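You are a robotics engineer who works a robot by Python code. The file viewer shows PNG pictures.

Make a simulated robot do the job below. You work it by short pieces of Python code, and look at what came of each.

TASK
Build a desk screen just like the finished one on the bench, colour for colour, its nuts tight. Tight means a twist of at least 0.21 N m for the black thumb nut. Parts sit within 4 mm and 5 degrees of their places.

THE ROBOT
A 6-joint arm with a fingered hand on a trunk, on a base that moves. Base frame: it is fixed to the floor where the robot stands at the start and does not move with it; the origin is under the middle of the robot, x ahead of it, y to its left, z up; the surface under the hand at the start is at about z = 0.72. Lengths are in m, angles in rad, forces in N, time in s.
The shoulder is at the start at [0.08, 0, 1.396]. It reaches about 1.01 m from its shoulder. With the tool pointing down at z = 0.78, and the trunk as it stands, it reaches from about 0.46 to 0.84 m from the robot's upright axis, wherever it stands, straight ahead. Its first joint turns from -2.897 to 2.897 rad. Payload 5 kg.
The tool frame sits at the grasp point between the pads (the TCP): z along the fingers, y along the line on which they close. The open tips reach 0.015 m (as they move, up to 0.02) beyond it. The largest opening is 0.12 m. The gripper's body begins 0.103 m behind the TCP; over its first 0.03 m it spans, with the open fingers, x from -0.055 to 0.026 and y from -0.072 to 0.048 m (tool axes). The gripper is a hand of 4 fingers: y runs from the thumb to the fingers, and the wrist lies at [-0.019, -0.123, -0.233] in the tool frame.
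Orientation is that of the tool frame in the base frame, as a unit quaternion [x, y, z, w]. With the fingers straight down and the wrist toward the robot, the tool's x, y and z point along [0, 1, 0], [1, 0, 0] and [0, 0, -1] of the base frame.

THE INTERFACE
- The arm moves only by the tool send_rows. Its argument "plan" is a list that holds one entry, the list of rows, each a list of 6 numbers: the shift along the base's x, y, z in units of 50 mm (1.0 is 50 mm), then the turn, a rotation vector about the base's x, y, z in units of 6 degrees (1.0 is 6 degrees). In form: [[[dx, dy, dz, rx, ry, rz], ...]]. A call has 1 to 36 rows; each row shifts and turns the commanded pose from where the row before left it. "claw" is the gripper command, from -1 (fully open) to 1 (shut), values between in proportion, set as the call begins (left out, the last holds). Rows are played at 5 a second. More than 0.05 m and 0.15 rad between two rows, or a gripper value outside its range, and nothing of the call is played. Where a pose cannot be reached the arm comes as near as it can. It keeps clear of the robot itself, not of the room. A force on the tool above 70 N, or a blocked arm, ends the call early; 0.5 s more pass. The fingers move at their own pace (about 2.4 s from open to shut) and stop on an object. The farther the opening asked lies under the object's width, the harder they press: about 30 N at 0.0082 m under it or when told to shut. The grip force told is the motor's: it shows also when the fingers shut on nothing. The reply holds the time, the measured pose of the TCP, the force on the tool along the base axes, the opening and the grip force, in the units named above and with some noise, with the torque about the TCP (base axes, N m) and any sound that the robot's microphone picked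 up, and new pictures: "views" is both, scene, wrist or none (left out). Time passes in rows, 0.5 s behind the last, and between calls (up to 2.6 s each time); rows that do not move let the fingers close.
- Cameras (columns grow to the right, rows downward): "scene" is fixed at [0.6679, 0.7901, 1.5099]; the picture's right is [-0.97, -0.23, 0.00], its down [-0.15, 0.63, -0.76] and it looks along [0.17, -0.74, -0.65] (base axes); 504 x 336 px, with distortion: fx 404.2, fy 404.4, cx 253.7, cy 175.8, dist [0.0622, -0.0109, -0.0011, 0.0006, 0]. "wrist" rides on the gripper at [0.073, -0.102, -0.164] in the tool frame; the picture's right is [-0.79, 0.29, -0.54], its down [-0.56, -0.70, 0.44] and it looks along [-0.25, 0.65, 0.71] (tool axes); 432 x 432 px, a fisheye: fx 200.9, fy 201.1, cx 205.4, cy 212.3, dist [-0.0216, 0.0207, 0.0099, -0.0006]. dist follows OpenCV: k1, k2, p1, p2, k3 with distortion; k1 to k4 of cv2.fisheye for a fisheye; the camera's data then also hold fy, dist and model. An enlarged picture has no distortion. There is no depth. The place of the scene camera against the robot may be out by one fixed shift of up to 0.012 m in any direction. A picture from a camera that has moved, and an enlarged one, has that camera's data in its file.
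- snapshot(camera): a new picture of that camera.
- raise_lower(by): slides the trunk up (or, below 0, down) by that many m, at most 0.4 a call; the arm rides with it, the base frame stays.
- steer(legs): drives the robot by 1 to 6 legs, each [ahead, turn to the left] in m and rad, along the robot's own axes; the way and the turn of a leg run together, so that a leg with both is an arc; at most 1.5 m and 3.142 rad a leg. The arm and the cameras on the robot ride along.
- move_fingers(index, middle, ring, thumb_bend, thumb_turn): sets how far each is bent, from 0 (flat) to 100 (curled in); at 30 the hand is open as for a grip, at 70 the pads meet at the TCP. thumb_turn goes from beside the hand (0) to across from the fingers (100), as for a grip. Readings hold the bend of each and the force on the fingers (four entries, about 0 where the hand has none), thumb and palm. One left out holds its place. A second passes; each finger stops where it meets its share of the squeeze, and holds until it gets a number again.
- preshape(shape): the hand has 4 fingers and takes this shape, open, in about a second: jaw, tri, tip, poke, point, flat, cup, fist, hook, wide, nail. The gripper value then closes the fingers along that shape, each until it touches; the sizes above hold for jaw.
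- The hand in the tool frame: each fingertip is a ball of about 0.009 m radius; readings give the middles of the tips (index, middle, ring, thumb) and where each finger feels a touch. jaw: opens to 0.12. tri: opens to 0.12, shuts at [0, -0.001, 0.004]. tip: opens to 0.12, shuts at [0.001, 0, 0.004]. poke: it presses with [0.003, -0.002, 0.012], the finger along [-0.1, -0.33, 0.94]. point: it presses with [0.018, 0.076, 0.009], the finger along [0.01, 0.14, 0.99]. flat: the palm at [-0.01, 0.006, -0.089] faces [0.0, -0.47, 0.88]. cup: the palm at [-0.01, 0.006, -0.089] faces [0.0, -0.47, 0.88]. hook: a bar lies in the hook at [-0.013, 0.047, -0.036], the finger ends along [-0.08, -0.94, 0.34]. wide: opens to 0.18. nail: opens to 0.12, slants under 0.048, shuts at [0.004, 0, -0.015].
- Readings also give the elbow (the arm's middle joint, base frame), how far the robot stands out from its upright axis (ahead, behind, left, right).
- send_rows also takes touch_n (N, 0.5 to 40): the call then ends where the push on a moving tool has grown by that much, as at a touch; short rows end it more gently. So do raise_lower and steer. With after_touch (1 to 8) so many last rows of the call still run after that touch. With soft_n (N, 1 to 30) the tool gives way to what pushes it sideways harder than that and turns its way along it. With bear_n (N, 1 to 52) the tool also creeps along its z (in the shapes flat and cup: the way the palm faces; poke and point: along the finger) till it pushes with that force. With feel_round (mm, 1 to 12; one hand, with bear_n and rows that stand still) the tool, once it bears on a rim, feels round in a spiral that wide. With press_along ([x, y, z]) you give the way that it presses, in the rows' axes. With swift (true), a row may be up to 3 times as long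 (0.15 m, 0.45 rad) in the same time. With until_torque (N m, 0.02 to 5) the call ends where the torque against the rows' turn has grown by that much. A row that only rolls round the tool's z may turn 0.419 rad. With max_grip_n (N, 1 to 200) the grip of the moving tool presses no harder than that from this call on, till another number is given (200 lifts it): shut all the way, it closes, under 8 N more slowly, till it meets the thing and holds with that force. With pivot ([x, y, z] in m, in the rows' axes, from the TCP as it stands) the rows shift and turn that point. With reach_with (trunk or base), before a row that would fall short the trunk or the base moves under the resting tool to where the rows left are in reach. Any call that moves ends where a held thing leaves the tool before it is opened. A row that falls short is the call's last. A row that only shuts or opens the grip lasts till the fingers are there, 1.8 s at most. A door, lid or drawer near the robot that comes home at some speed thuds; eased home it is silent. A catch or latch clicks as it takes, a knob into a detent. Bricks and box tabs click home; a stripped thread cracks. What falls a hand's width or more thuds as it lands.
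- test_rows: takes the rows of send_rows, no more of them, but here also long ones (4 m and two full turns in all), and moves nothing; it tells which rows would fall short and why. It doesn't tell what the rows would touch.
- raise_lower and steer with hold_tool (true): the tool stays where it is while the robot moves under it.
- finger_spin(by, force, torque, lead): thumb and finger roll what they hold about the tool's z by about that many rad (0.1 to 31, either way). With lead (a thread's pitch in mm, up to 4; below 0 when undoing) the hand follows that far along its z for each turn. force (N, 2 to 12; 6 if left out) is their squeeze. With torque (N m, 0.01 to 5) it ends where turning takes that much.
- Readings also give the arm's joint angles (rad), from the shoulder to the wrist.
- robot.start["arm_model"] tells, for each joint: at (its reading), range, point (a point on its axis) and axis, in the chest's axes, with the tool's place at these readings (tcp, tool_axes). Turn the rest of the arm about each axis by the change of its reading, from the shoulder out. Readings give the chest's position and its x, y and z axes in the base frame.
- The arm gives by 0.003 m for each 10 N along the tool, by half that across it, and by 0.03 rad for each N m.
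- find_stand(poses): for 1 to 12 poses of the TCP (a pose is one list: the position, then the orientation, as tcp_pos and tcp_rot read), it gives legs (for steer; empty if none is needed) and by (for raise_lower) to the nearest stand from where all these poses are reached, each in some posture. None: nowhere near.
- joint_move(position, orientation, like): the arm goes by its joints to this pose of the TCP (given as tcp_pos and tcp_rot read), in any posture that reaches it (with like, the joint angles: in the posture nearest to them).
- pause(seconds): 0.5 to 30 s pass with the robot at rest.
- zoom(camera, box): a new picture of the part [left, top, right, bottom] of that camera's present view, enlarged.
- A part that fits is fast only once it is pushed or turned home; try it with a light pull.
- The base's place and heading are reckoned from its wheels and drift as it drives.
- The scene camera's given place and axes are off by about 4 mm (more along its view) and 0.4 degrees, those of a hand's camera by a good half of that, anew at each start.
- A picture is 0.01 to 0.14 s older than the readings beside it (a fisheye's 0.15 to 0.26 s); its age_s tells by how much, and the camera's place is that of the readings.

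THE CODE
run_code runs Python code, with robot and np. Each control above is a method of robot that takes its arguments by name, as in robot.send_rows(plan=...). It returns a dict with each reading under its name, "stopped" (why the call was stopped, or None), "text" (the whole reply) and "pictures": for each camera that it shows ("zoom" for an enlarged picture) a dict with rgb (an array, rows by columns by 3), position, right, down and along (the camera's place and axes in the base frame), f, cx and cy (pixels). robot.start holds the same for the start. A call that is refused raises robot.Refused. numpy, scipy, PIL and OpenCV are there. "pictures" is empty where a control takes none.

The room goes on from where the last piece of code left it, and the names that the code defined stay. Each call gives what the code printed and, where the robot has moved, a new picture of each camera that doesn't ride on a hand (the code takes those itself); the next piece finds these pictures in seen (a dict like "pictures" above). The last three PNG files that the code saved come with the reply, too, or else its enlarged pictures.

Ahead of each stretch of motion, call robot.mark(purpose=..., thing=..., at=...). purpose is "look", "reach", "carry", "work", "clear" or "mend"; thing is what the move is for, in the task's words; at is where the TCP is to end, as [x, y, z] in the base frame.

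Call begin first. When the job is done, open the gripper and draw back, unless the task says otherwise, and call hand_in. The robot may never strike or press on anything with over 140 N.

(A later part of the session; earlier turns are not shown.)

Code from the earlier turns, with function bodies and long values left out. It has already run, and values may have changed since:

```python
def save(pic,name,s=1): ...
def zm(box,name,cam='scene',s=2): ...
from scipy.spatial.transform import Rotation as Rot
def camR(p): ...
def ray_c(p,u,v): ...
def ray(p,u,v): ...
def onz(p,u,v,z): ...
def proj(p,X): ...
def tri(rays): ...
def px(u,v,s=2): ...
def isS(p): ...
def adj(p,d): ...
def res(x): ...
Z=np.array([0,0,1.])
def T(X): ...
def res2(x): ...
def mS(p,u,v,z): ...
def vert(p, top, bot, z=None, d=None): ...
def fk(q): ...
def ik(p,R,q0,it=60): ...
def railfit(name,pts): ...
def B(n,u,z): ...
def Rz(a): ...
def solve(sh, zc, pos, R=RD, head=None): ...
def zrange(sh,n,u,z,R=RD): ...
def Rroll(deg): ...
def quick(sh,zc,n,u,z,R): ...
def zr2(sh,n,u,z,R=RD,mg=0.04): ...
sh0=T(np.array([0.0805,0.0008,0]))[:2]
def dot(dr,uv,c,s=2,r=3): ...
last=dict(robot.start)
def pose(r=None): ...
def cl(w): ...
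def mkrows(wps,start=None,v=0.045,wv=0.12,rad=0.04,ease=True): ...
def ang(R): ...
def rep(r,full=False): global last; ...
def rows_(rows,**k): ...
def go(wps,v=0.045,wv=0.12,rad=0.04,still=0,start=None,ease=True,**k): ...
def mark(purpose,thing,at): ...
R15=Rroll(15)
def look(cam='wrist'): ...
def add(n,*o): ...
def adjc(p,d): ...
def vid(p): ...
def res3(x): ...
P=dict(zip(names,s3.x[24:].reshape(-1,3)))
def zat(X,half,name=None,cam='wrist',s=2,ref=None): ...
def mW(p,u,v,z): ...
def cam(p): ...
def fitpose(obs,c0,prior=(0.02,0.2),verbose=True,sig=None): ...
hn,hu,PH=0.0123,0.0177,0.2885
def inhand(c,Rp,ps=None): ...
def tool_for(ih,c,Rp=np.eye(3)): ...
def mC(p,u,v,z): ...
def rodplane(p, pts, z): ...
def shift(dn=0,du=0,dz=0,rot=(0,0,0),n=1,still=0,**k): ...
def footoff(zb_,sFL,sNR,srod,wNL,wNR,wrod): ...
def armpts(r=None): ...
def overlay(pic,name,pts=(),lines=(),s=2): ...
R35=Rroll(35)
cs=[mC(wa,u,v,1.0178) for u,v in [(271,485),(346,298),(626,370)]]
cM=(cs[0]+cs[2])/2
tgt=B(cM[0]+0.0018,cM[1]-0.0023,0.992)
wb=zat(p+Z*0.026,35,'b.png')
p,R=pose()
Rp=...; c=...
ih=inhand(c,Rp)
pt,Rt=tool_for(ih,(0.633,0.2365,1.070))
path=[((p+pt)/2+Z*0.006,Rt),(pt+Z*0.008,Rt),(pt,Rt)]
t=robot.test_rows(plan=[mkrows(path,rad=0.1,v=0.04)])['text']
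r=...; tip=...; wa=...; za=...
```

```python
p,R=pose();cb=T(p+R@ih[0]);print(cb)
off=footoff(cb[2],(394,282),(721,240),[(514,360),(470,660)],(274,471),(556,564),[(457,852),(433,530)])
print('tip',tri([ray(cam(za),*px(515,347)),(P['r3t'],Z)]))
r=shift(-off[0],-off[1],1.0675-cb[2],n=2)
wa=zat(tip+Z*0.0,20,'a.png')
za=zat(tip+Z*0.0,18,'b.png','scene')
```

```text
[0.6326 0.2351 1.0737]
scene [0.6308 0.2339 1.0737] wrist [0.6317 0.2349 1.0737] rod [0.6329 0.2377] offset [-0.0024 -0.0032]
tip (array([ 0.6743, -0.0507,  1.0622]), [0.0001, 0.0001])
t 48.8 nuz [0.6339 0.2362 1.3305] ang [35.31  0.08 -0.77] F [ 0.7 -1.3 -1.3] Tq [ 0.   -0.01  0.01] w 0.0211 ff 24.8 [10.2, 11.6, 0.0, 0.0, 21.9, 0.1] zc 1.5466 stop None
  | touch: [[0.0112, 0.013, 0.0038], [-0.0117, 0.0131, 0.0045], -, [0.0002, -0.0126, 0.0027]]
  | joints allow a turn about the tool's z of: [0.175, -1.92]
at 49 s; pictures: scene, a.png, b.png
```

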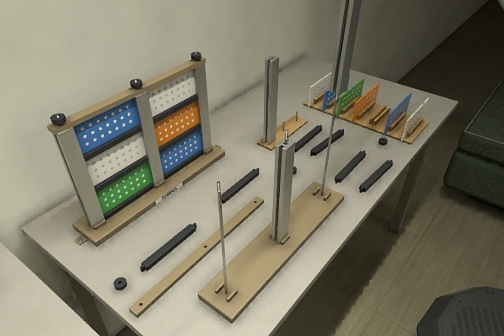

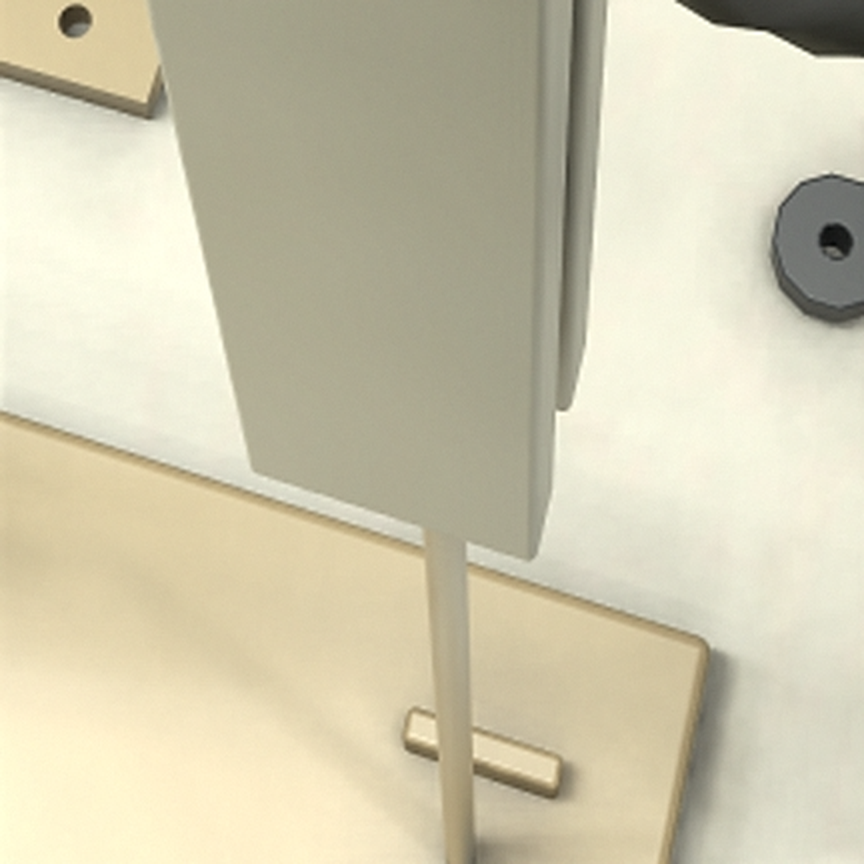

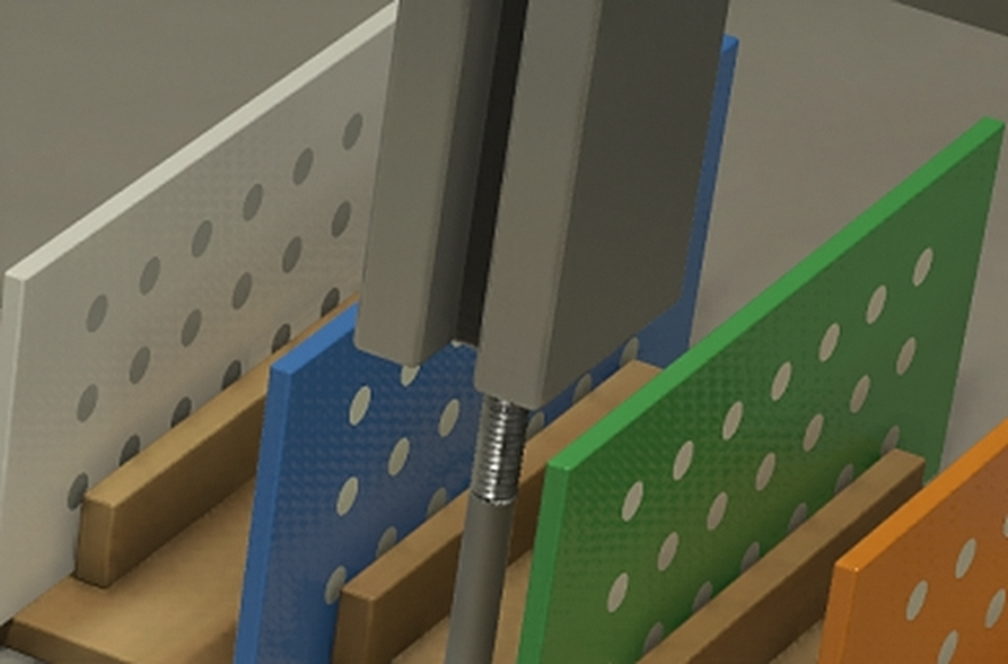

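```python
off=footoff(1.0674,(355,344),(680,302),[(514,360),(470,660)],(253,469),(535,561),[(461,858),(446,540)])
if np.abs(off).max()<0.0015:
    d=-B(off[0],off[1],0)/0.05
    z0=pose()[0][2]
    r=rows_([[float(d[0]),float(d[1]),-0.02,0,0,0]]+[[0,0,-0.06,0,0,0]]*7,touch_n=1.5)
    if r['stopped'] is None:
        r=rep(robot.raise_lower(by=-0.27))
        r=rows_([[0]*6]*2)
        za=zat(P['r3b']+Z*0.015,20,'b.png','scene')
        wb=zat(pose()[0]+Z*0.026,35,'c.png')
```

```text
scene [0.632  0.2397 1.0674] wrist [0.6334 0.2382 1.0674] rod [0.6337 0.2359] offset [-0.0009  0.0021]
at 49 s; pictures: none, as the robot has not moved
```

```python
d=B(0.0008,-0.0017,0)/0.05
r=rows_([[float(d[0]),float(d[1]),-0.01,0,0,0]]+[[0,0,-0.06,0,0,0]]*7,touch_n=1.5)
za=zat(tip+Z*0.0,18,'a.png','scene')
if r['stopped'] is None:
    r=rep(robot.raise_lower(by=-0.27))
    r=rows_([[0]*6]*2)
    za=zat(P['r3b']+Z*0.015,20,'b.png','scene')
    wb=zat(pose()[0]+Z*0.026,35,'c.png')
```

```text
t 50.9 nuz [0.6355 0.2347 1.307 ] ang [35.31  0.08 -0.77] F [-0.3 -0.  -2.2] Tq [-0.    0.03 -0.03] w 0.0211 ff 25.0 [10.4, 11.7, 0.0, 0.0, 21.9, 0.0] zc 1.5466 stop None
  | touch: [[0.0106, 0.0132, 0.0037], [-0.0123, 0.013, 0.003], -, [0.0005, -0.0126, 0.0029]]
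  | joints allow a turn about the tool's z of: [0.349, -1.92]
t 54.7 nuz [0.6341 0.235  1.0385] ang [35.34 -0.08 -0.77] F [ 0.1 -1.2 -2.1] Tq [0.04 0.03 0.02] w 0.0211 ff 24.4 [10.6, 11.7, 0.1, 0.0, 21.9, 0.1] zc 1.2776 stop None
  | touch: [[0.0097, 0.0124, 0.0044], [-0.012, 0.0136, 0.0033], -, [0.0001, -0.0131, 0.0025]]
t 55.1 nuz [0.6351 0.2352 1.0391] ang [35.34 -0.08 -0.77] F [-0.8 -1.5 -1.4] Tq [-0.07 -0.04  0.  ] w 0.0211 ff 24.8 [10.5, 11.9, 0.1, 0.0, 21.9, 0.0] zc 1.2776 stop None
  | mean force: [-0.33, -1.28, -1.73]
  | touch: [[0.01, 0.0127, 0.0039], [-0.0114, 0.014, 0.0037], -, [0.0008, -0.0135, 0.0033]]
  | joints allow a turn about the tool's z of: [0.349, -1.92]
at 55 s; pictures: scene, a.png, b.png, c.png
```

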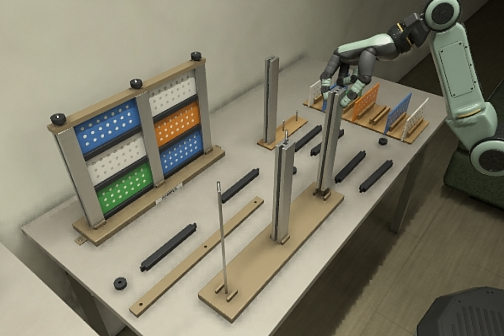

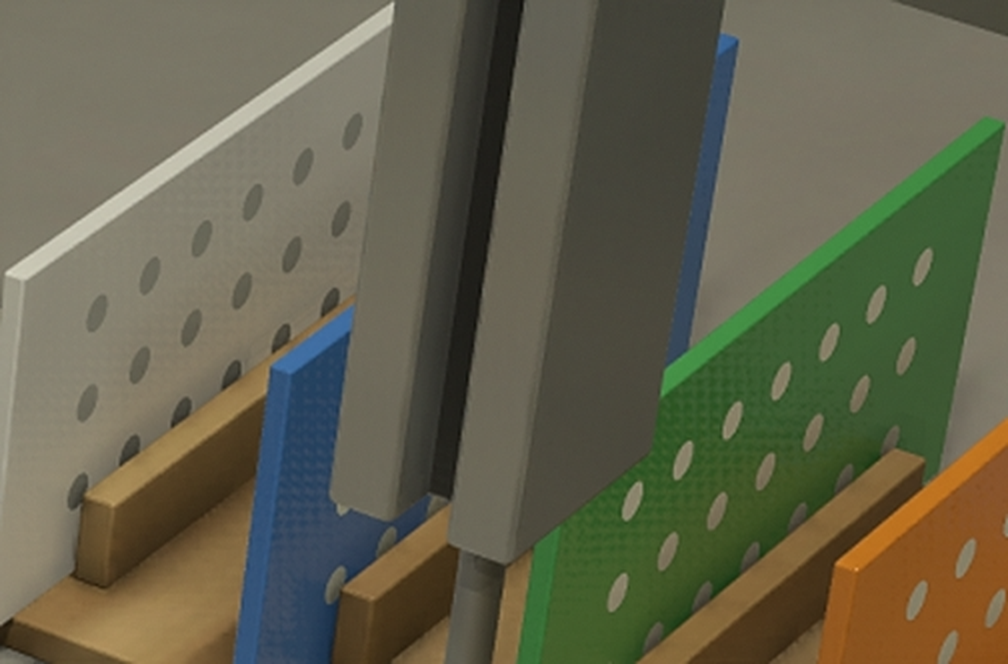

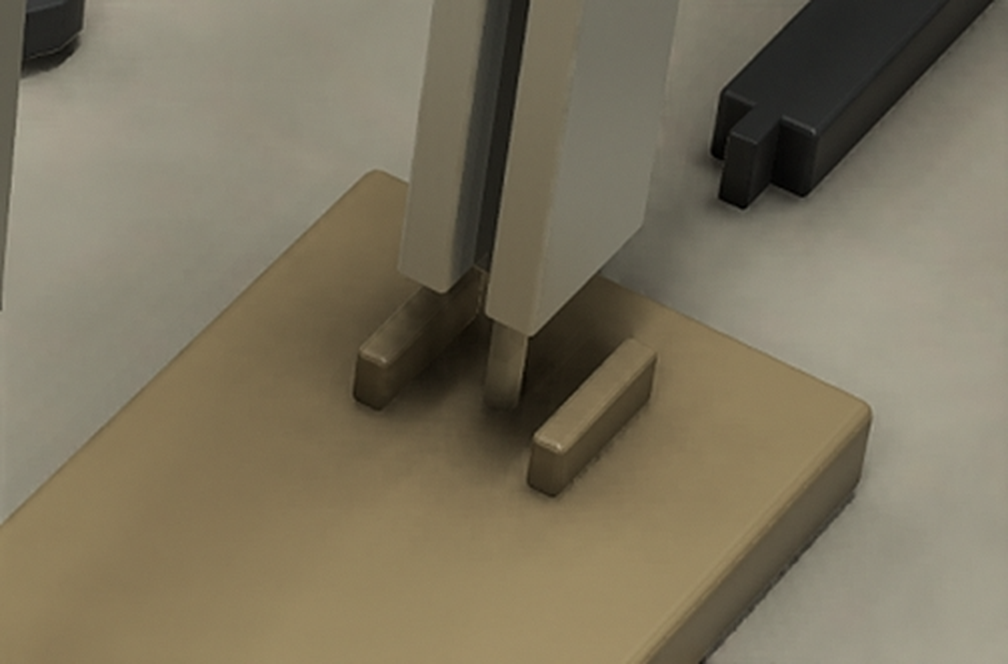

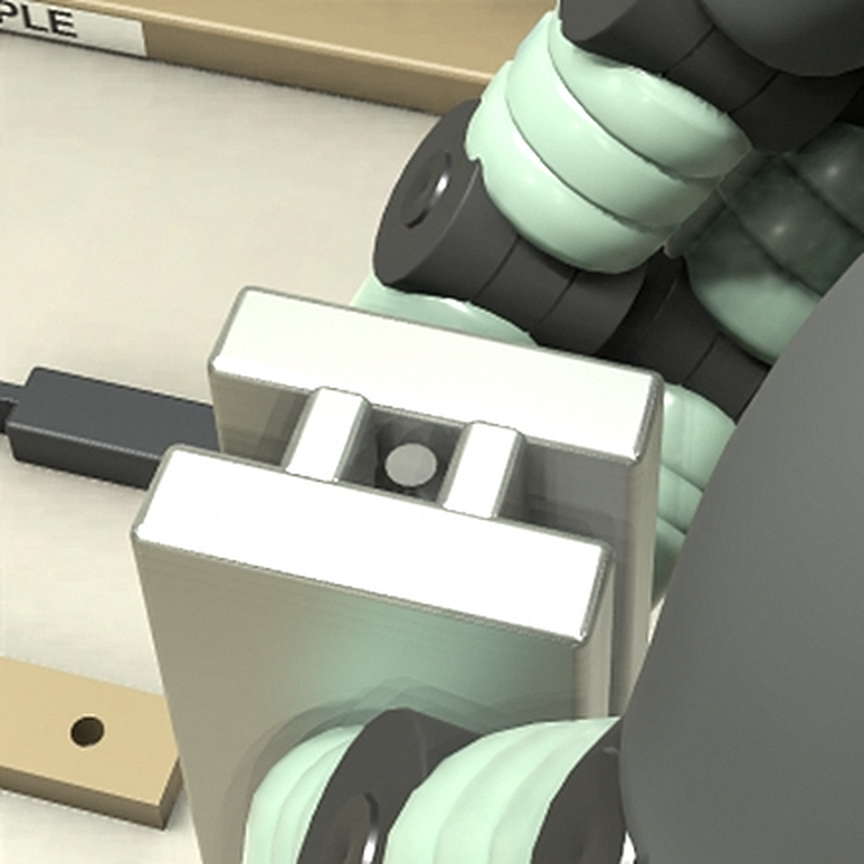

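```python
d=B(0,-0.001,0)/0.05
r=rows_([[float(d[0]),float(d[1]),-0.1,0,0,0]]+[[0,0,-0.1,0,0,0]]*4+[[0,0,-0.05,0,0,0]]*6,touch_n=3)
za=zat(P['r3b']+Z*0.015,20,'b.png','scene')
p,R=pose()
if abs(p[2]-1.004)<0.003:
    mark('clear','post',p+Z*0.085)
    r=rows_([[0]*6],claw=cl(0.048))
    preL=B(0.9125,0.106,1.052)
    path=[(p+Z*0.10,R),(B(0.83,0.14,1.12),R15),(preL+Z*0.03,R15),(preL,R15)]
    t=robot.test_rows(plan=[mkrows(path,rad=0.025)])['text'];print(t)
    if t.startswith('every'):
        mark('reach','post',B(0.9125,0.106,0.992))
        r=go(path,rad=0.025,v=0.04)
        wa=zat(B(0.911,0.107,1.018),40,'a.png')
```

```text
t 57.8 nuz [0.6349 0.2351 1.0052] ang [35.4   0.02 -0.77] F [ 0.4  0.5 -0.4] Tq [0.   0.   0.01] w 0.0213 ff 24.7 [10.4, 11.6, 0.0, 0.1, 21.2, 0.1] zc 1.2775 stop stopped in row 11: the force on the tool changed by as much as was asked; the commanded pose now lies on the row's line, as far along as the tool got
  | touch: [[0.0104, 0.0121, 0.0037], [-0.0126, 0.0107, 0.0043], -, [-0.0004, -0.0148, 0.0029]]
  | joints allow a turn about the tool's z of: [0.524, -2.094]
  | stopped in row 11: the force on the tool changed by as much as was asked; the commanded pose now lies on the row's line, as far along as the tool got
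t 59.3 nuz [0.6337 0.234  1.0052] ang [35.34 -0.08 -0.77] F [0.1 0.4 0.4] Tq [ 0.02 -0.   -0.01] w 0.0476 ff 0.0 [0.1, 0.0, 0.0, 0.0, 0.1, 0.0] zc 1.2776 stop None
  | mean force: [0.91, -0.38, -0.08]
  | joints allow a turn about the tool's z of: [0.524, -2.094]
every row is in reach
fingertips at the last pose, as now bent (base frame): [[0.91, -0.289, 1.048], [0.901, -0.309, 1.043], [0.847, -0.327, 1.105], [0.844, -0.271, 1.047]]
t 62.5 nuz [0.9143 0.1059 1.0504] ang [15.28  0.19 -0.14] F [ 0.5  0.7 -0.4] Tq [ 0.02 -0.    0.01] w 0.0481 ff 0.0 [0.0, 0.0, 0.0, 0.1, 0.1, 0.0] zc 1.2775 stop None
  | joints allow a turn about the tool's z of: [0.698, -0.524]
at 62 s; pictures: scene, b.png, a.png
```

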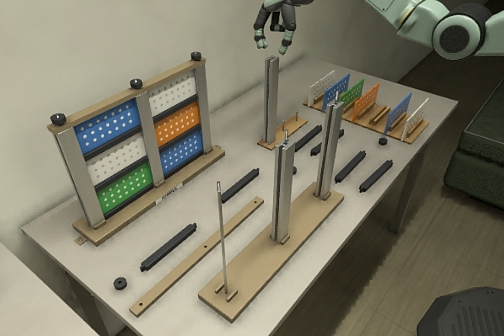

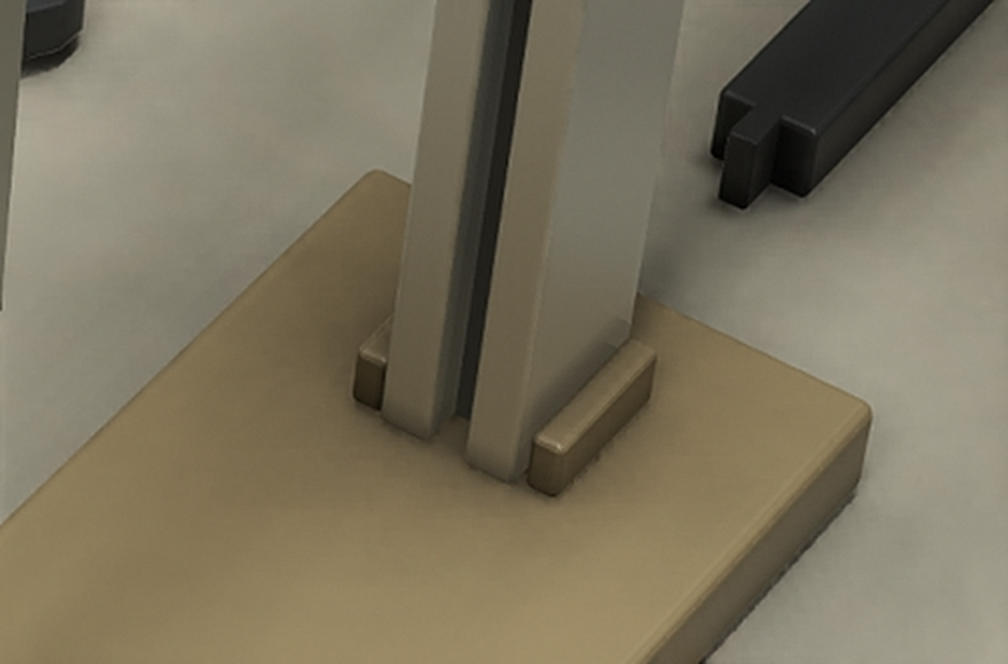

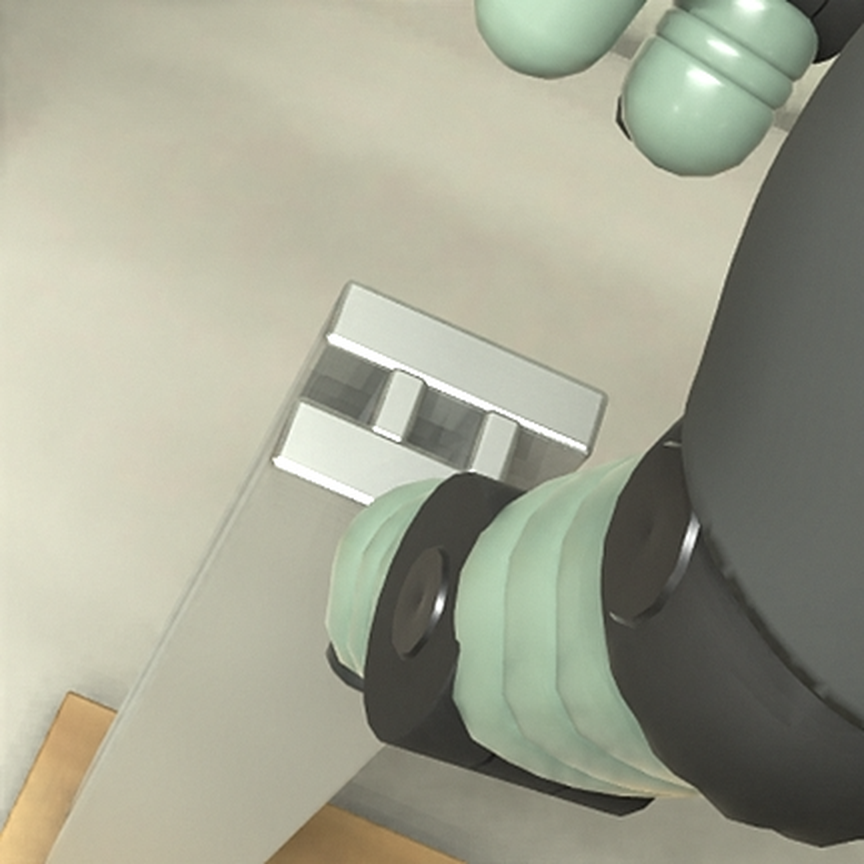

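```python
p,R=pose()
print('mount',R.T@(wa['position']-p),R.T@(wa['along']),[look()['position'] for i in range(2)],wa['position'])
cs=[mC(wa,u,v,1.0178) for u,v in [(271,462),(350,280),(608,395)]];cM=(cs[0]+cs[2])/2;print(cM)
tgt=B(cM[0]+0.0012,cM[1]-0.0011,0.992)
r=go([(tgt+Z*0.035,R15),(tgt,R15)],v=0.02,claw=cl(0.040))
r=rows_([[0]*6]*2,claw=1,max_grip_n=25)
if r['gripper_width']>0.015:
    mark('carry','post',B(0.636,0.636,1.005))
    r=shift(0,0,0.055,n=4)
    r=rep(robot.raise_lower(by=0.24))
    p,R=pose()
    wa=zat(p-Z*0.263,22,'a.png')
    wb=zat(p+Z*0.026,35,'b.png')
    za=zat(p-Z*0.25,22,'c.png','scene')
```

```text
mount [ 0.0714 -0.1022 -0.164 ] [-0.2512  0.6547  0.7131] [array([ 0.7932, -0.2208,  1.2278]), array([ 0.7932, -0.2208,  1.2278])] [ 0.7932 -0.2208  1.2278]
[0.9075 0.1064 1.0178]
t 64.0 nuz [0.9087 0.106  0.9928] ang [14.66 -0.11 -0.1 ] F [-0.8  0.5  0.2] Tq [0.04 0.01 0.01] w 0.0393 ff 0.0 [0.0, 0.0, 0.1, 0.0, 0.1, 0.1] zc 1.2775 stop None
  | joints allow a turn about the tool's z of: [0.873, -0.524]
t 65.9 nuz [0.909  0.106  0.9927] ang [14.8  -0.33  0.06] F [ 0.6 -0.4  0.3] Tq [ 0.03 -0.03 -0.01] w 0.021 ff 25.1 [11.6, 10.6, 0.0, 0.0, 21.9, 0.0] zc 1.2775 stop None
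  | mean force: [0.17, -0.01, 0.15]
  | touch: [[0.0103, 0.0119, 0.0056], [-0.0117, 0.0116, 0.0041], -, [-0.0001, -0.0138, 0.0026]]
  | joints allow a turn about the tool's z of: [0.873, -0.524]
t 67.3 nuz [0.9078 0.1064 1.0462] ang [14.54 -0.3  -0.1 ] F [ 0.3 -0.4 -2.1] Tq [ 0.   -0.03 -0.02] w 0.0209 ff 25.4 [11.5, 10.4, 0.0, 0.0, 22.0, 0.1] zc 1.2775 stop None
  | touch: [[0.0113, 0.0119, 0.0051], [-0.0126, 0.0124, 0.0042], -, [0.0008, -0.0142, 0.0028]]
  | joints allow a turn about the tool's z of: [0.873, -0.524]
t 70.5 nuz [0.9087 0.106  1.2863] ang [14.54 -0.3  -0.1 ] F [-0.   0.8 -2.1] Tq [ 0.01 -0.    0.01] w 0.0195 ff 25.0 [11.4, 11.1, 0.0, 0.0, 22.6, 0.0] zc 1.5187 stop None
  | touch: [[0.0108, 0.0112, 0.0057], [-0.0106, 0.0119, 0.0045], -, [-0.0009, -0.0151, 0.003]]
at 70 s; pictures: scene, a.png, b.png, c.png
```

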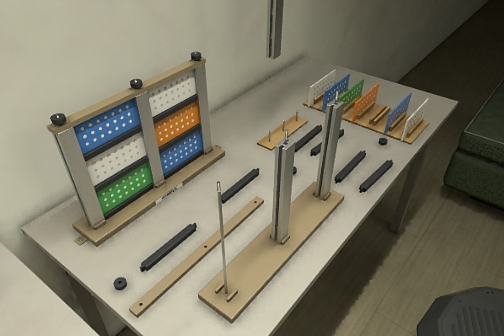

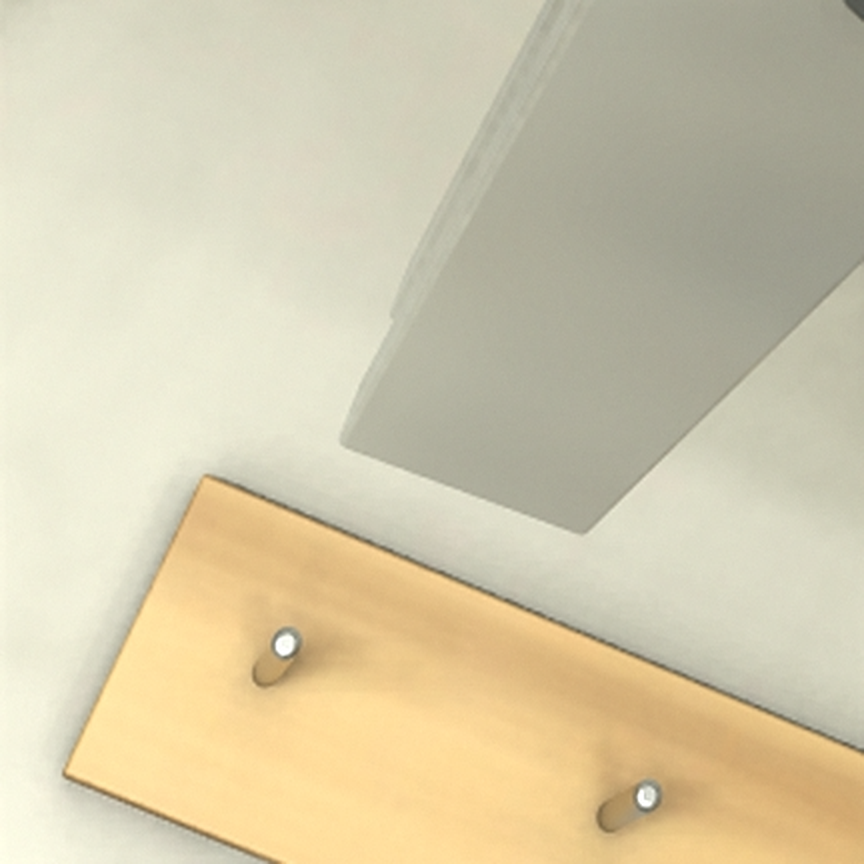

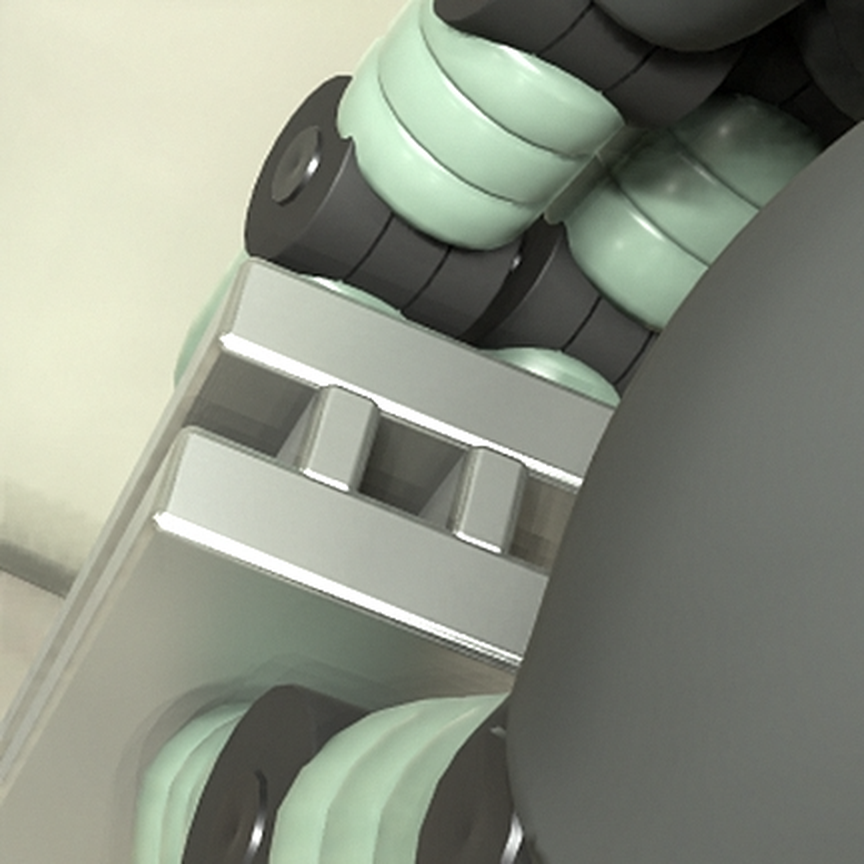

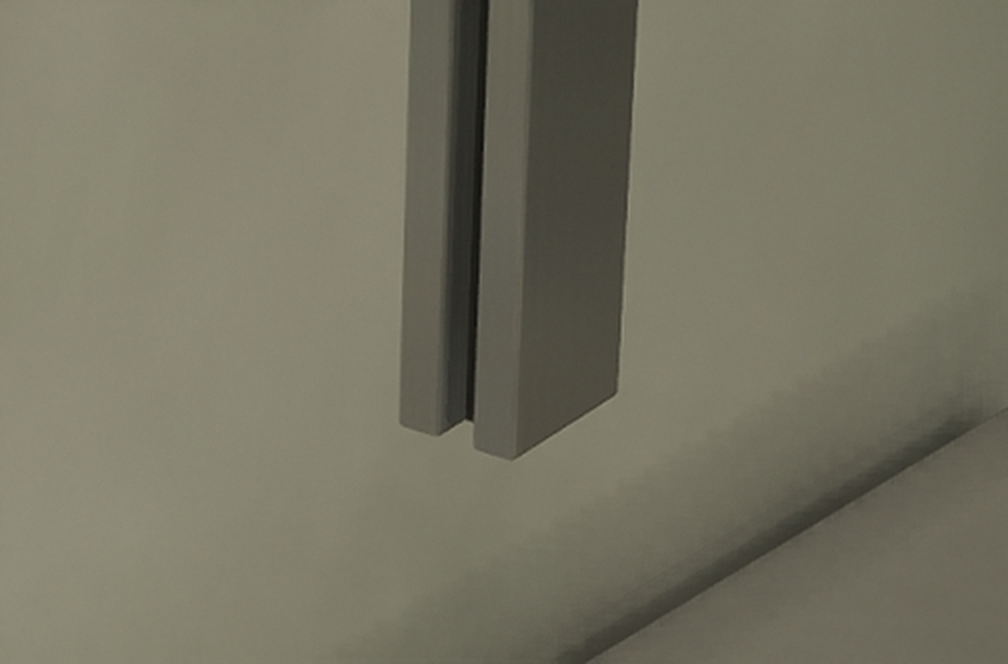

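```python
PAIRS=[]
def rep(r,full=False):
    global last,WP
    last=r
    WP=r['pictures'].get('wrist') or look()
    p,R=np.array(r['tcp_pos'],float),Rot.from_quat(r['tcp_rot']).as_matrix()
    PAIRS.append((R.T@(WP['position']-p),R.T@camR(WP)))
    print('t',r['t'],'nuz',T(p),'ang',ang(R).round(2),'F',T(np.array(r['wrist_force'])).round(1),'Tq',T(np.array(r['ft_torque'])).round(2),'w',r['gripper_width'],'ff',r['finger_force'],r['finger forces'][:5],'zc',r['chest position'][2],'STOP' if r['stopped'] else '')
    known=('t:','tcp_','wrist_force','ft_torque','gripper_width','finger_force','shape','bend','finger forces','fingertips','joint angles','elbow','trunk travel','robot x','stands out','chest','joints allow')
    for l in r['text'].split('\n'):
        if l.startswith('mean force'): print('  | mean F nuz',T(np.array(eval(l.split(':')[1]))).round(2))
        elif full or (l.strip() and not l.startswith(known)): print('  |',l)
    return r
p,R=pose()
c,Rp=fitpose([((-hn,hu,0),wa,339,441),((-hn,-hu,0),wa,584,536),((-hn,hu,PH),wb,151,521),((hn,hu,PH),wb,251,255),((-.004,.004,PH),wb,356,493),((.004,.004,PH),wb,379,402),((-.004,-.004,PH),wb,451,535),((.004,-.004,PH),wb,471,445),
 ((hn,hu,0),za,400,427),((-hn,hu,0),za,515,461),((-hn,-hu,0),za,618,392)],T(p)-[0,0,0.263])
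ih=inhand(c,Rp)
pt,Rt=tool_for(ih,(0.633,0.637,1.071));print(T(pt),ang(Rt),quick(sh0,1.518,*T(pt),Rt)[:2])
path=[(B(0.76,0.42,1.35),Rt),(pt+Z*0.012,Rt),(pt,Rt)]
t=robot.test_rows(plan=[mkrows(path,rad=0.1,v=0.04)])['text'];print(t)
if t.startswith('every'):
    r=go(path,rad=0.1,v=0.04,still=2)
    tip=P['r1t']
    wa=zat(tip+Z*0.0,20,'a.png')
    za=zat(tip+Z*0.0,22,'b.png','scene')
```

```text
centre [0.9101 0.1031 1.0218] lean(n,u,z) deg [-0.62 -0.86  2.31] res [3.2 1.3 1.4 1.3 0.6 1.5 0.8 1.2 1.4 3.9 2. ]
[0.6357 0.6371 1.3355] [15.1538  0.2615 -2.5096] (np.float64(0.8293733593221807), np.float64(1.5977859803366294))
every row is in reach
fingertips at the last pose, as now bent (base frame): [[0.864, 0.315, 1.333], [0.855, 0.295, 1.328], [0.816, 0.266, 1.402], [0.825, 0.321, 1.333]]
t 74.7 nuz [0.6367 0.6383 1.3359] ang [15.4   0.38 -2.31] F [-0.1 -0.  -2.4] Tq [-0.01 -0.02  0.01] w 0.0199 ff 25.2 [12.1, 10.1, 0.0, 0.0, 22.1] zc 1.5188 
  | mean F nuz [ 0.12  0.52 -2.42]
  | touch: [[0.0101, 0.011, 0.0051], [-0.0109, 0.0105, 0.004], -, [0.0002, -0.0152, 0.0027]]
at 75 s; pictures: scene, a.png, b.png
```

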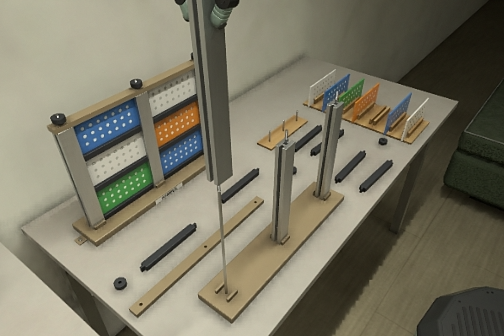

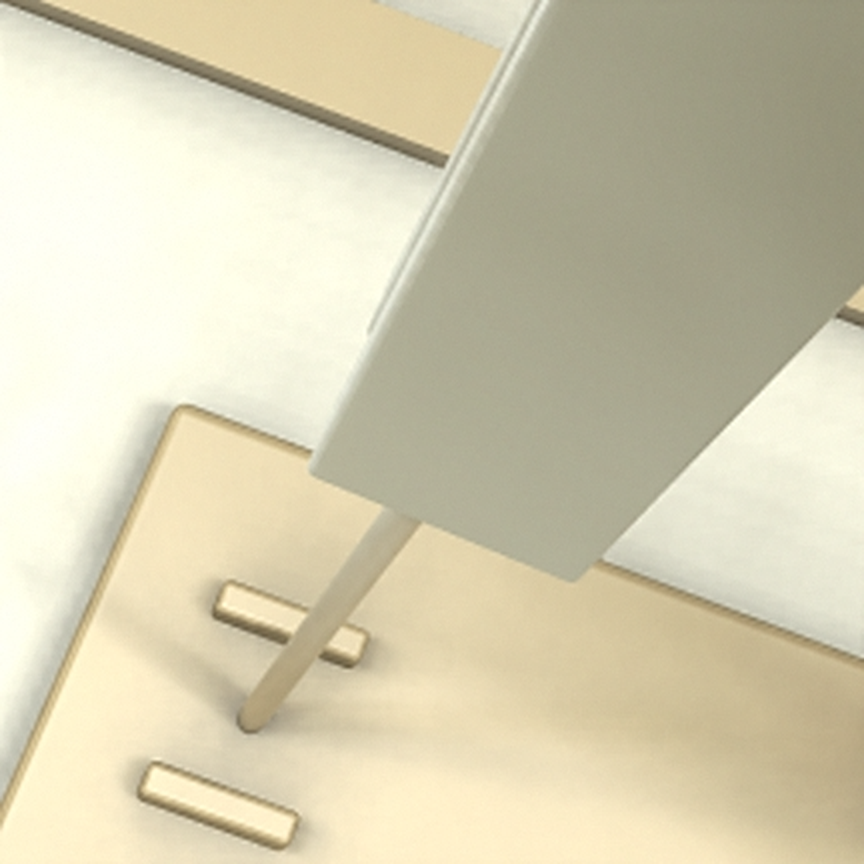

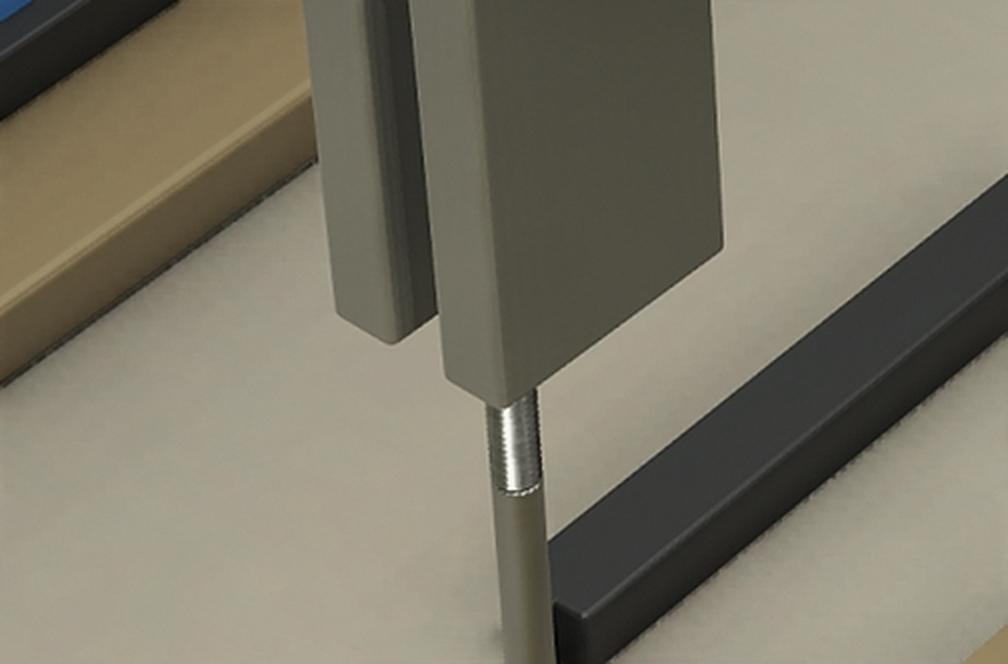

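```python
p,R=pose();cb=T(p+R@ih[0]);print(cb)
off=footoff(cb[2],(335,314),(725,248),[(512,410),(528,660)],(309,471),(575,582),[(250,721),(403,515)])
print(mC(za,502,410,cb[2]),mC(wa,309,471,cb[2]),mC(wa,575,582,cb[2]),mC(wa,250,721,0.7414),tri([ray(cam(za),*px(520,485)),(P['r1t'],Z)]))
r=shift(-0.9*off[0],-0.9*off[1],1.0675-cb[2],n=2,still=1)
wa=zat(tip+Z*0.0,20,'a.png')
za=zat(tip+Z*0.0,22,'b.png','scene')
```

```text
[0.6336 0.6394 1.0714]
scene [0.6317 0.634  1.0714] wrist [0.6304 0.6359 1.0714] rod [0.6342 0.6358] offset [-0.0047  0.0004]
[0.6198 0.6519 1.0714] [0.6186 0.6535 1.0714] [0.6175 0.6183 1.0714] [0.6351 0.636  0.7414] (array([0.8416, 0.3132, 1.0423]), [0.0001, 0.0001])
t 75.4 nuz [0.6388 0.6372 1.332 ] ang [15.29  0.45 -2.37] F [-0.7 -0.4 -2.9] Tq [ 0.02 -0.   -0.01] w 0.0199 ff 24.6 [12.2, 10.1, 0.1, 0.0, 22.1] zc 1.5188 
  | touch: [[0.0098, 0.011, 0.0051], [-0.0107, 0.0114, 0.0036], -, [0.0001, -0.0145, 0.0026]]
at 75 s; pictures: scene, a.png, b.png
```

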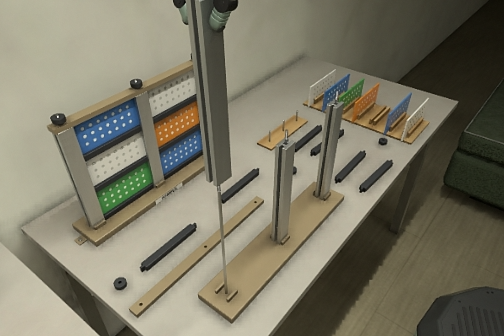

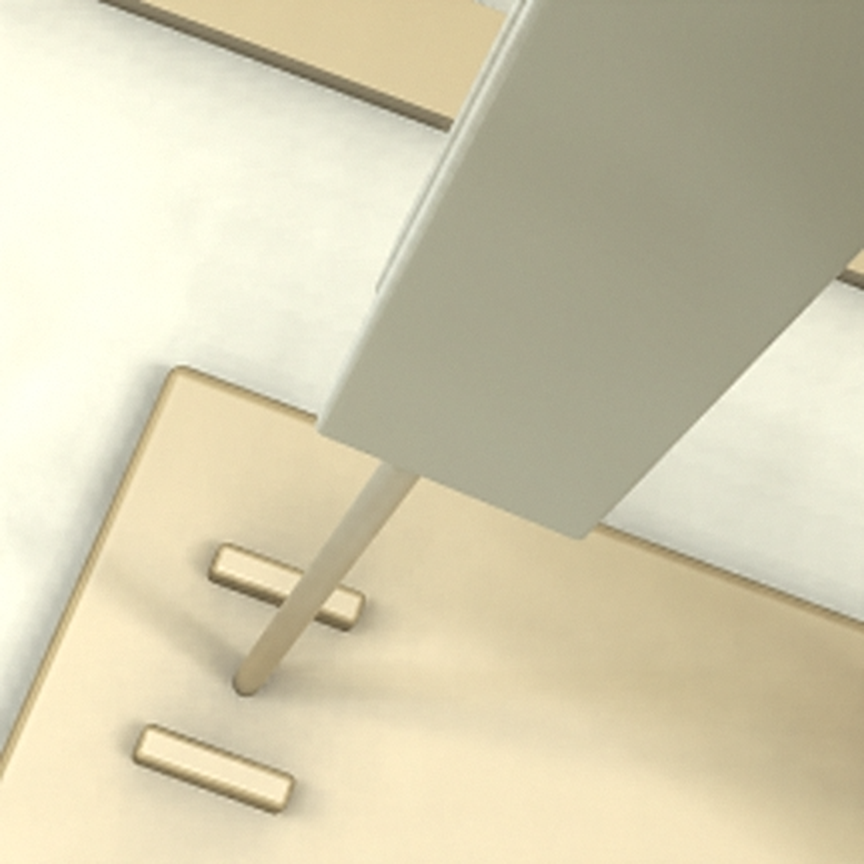

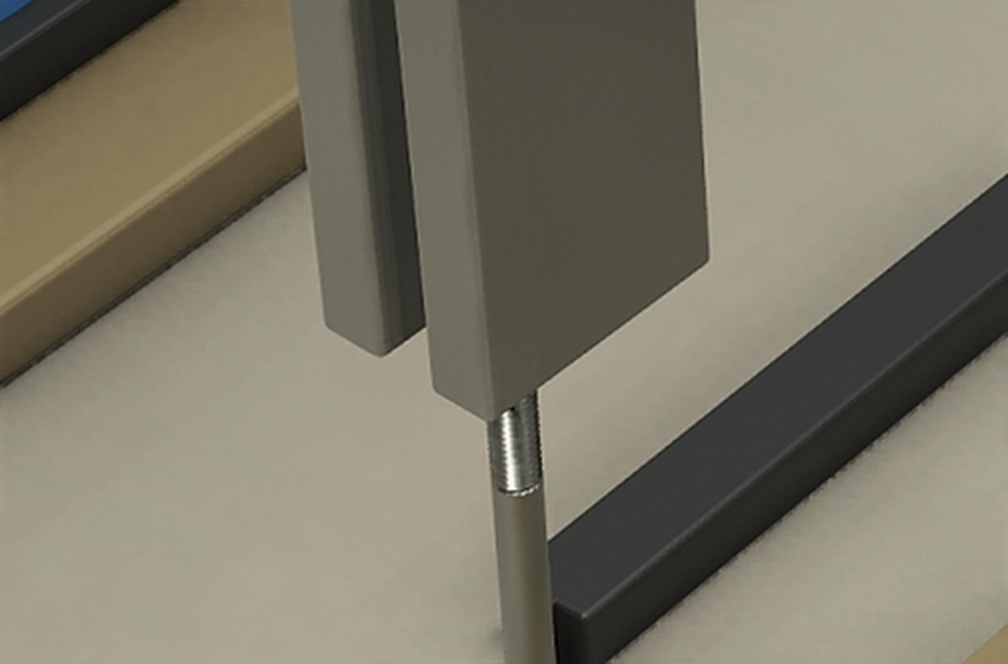

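```python
off=footoff(1.0675,(324,327),(711,261),[(512,410),(528,660)],(316,430),(582,541),[(246,684),(402,472)])
p,R=pose();print('top by hand',T(p+R@(ih[0]+ih[1]@np.array([0,0,PH]))),'foot by hand',T(p+R@ih[0]))
zb3=robot.zoom(camera='scene',box=[130,0,330,200])['pictures']['zoom'];save(zb3,'a.png',2)
wb=zat(p+Z*0.026,35,'b.png')
```

```text
scene [0.6346 0.6332 1.0675] wrist [0.6356 0.6348 1.0675] rod [0.632 0.638] offset [-0.0002 -0.002 ]
top by hand [0.6362 0.6371 1.356 ] foot by hand [0.6354 0.6378 1.0675]
at 75 s; pictures: a.png, b.png
```

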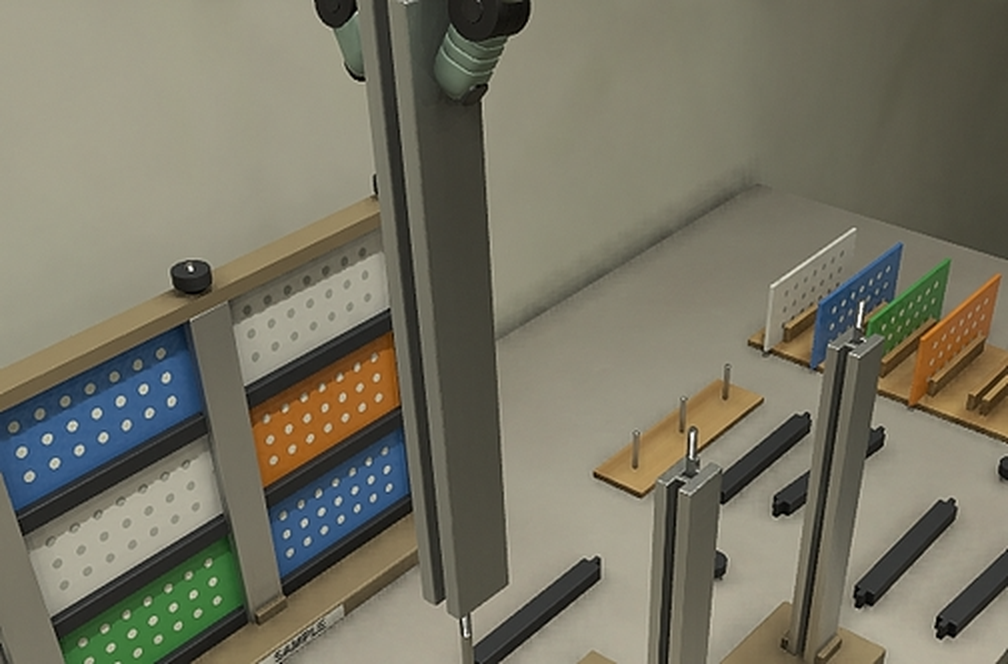

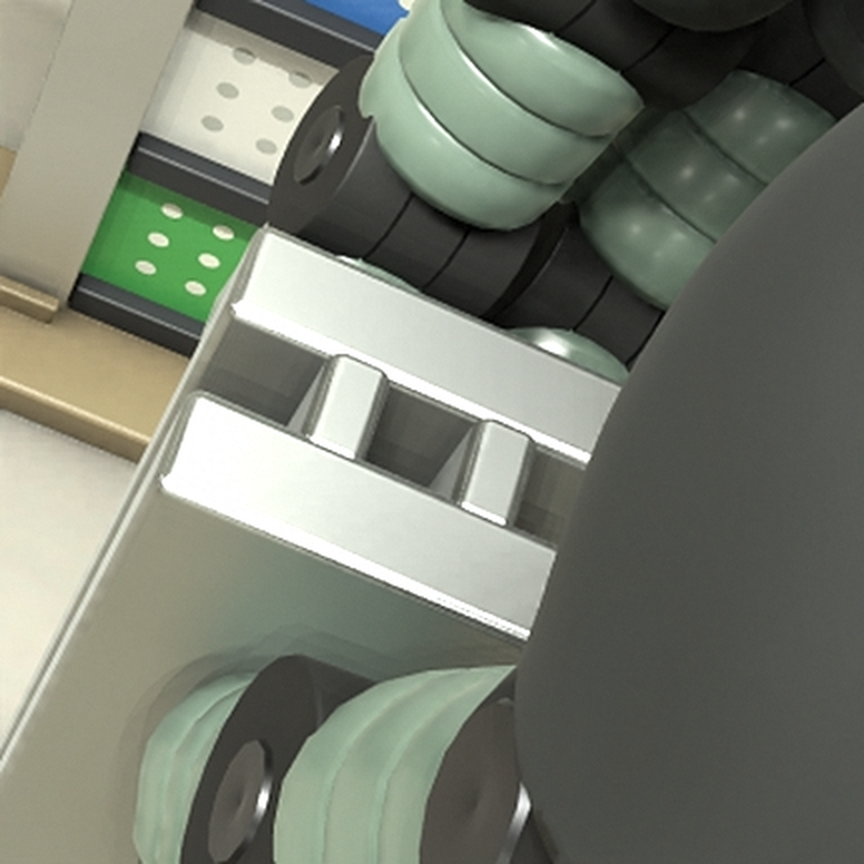

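```python
d=B(0.0002,0.0018,0)/0.05
r=rows_([[float(d[0]),float(d[1]),-0.01,0,0,0]]+[[0,0,-0.06,0,0,0]]*7,touch_n=1.5)
za=zat(tip+Z*0.0,22,'a.png','scene')
if r['stopped'] is None:
    r=shift(-0.001,-0.0018,-0.03,rot=(0.4,-0.25,0),n=3)
    r=rep(robot.raise_lower(by=-0.24))
    r=rows_([[0]*6]*2)
    za=zat(P['r1b']+Z*0.015,22,'b.png','scene')
    wb=zat(pose()[0]+Z*0.026,35,'c.png')
```

```text
t 77.7 nuz [0.6392 0.6383 1.3098] ang [15.23  0.35 -2.37] F [-0.3 -0.5 -2.4] Tq [-0.01  0.02  0.03] w 0.0199 ff 25.1 [11.8, 10.6, 0.0, 0.0, 22.2] zc 1.5192 
  | touch: [[0.0105, 0.0118, 0.0057], [-0.0109, 0.0124, 0.0043], -, [0.0001, -0.0147, 0.0023]]
t 78.7 nuz [0.6387 0.6368 1.2799] ang [15.75  0.29 -2.31] F [-1.  -0.1 -1.9] Tq [-0.04 -0.02  0.03] w 0.0199 ff 24.7 [11.8, 10.7, 0.1, 0.1, 22.4] zc 1.5192 
  | touch: [[0.0091, 0.0114, 0.0052], [-0.0112, 0.0121, 0.0037], -, [-0.0004, -0.015, 0.0023]]
t 82.0 nuz [0.6378 0.637  1.0421] ang [15.69  0.2  -2.31] F [ 0.2  1.2 -1.6] Tq [-0.04 -0.02 -0.01] w 0.0199 ff 25.0 [12.1, 11.0, 0.0, 0.0, 22.1] zc 1.279 
  | touch: [[0.0105, 0.0115, 0.0055], [-0.0104, 0.0119, 0.0038], -, [-0.0012, -0.0156, 0.0024]]
t 82.4 nuz [0.6366 0.6379 1.0398] ang [15.65  0.36 -2.31] F [-0.2 -0.5 -2. ] Tq [-0.04 -0.02 -0.02] w 0.0199 ff 25.0 [11.7, 10.7, 0.0, 0.0, 22.5] zc 1.279 
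  | mean F nuz [ 0.22  0.36 -1.4 ]
  | touch: [[0.0098, 0.0117, 0.0053], [-0.0102, 0.0116, 0.0045], -, [-0.0004, -0.0151, 0.003]]
at 82 s; pictures: scene, a.png, b.png, c.png
```

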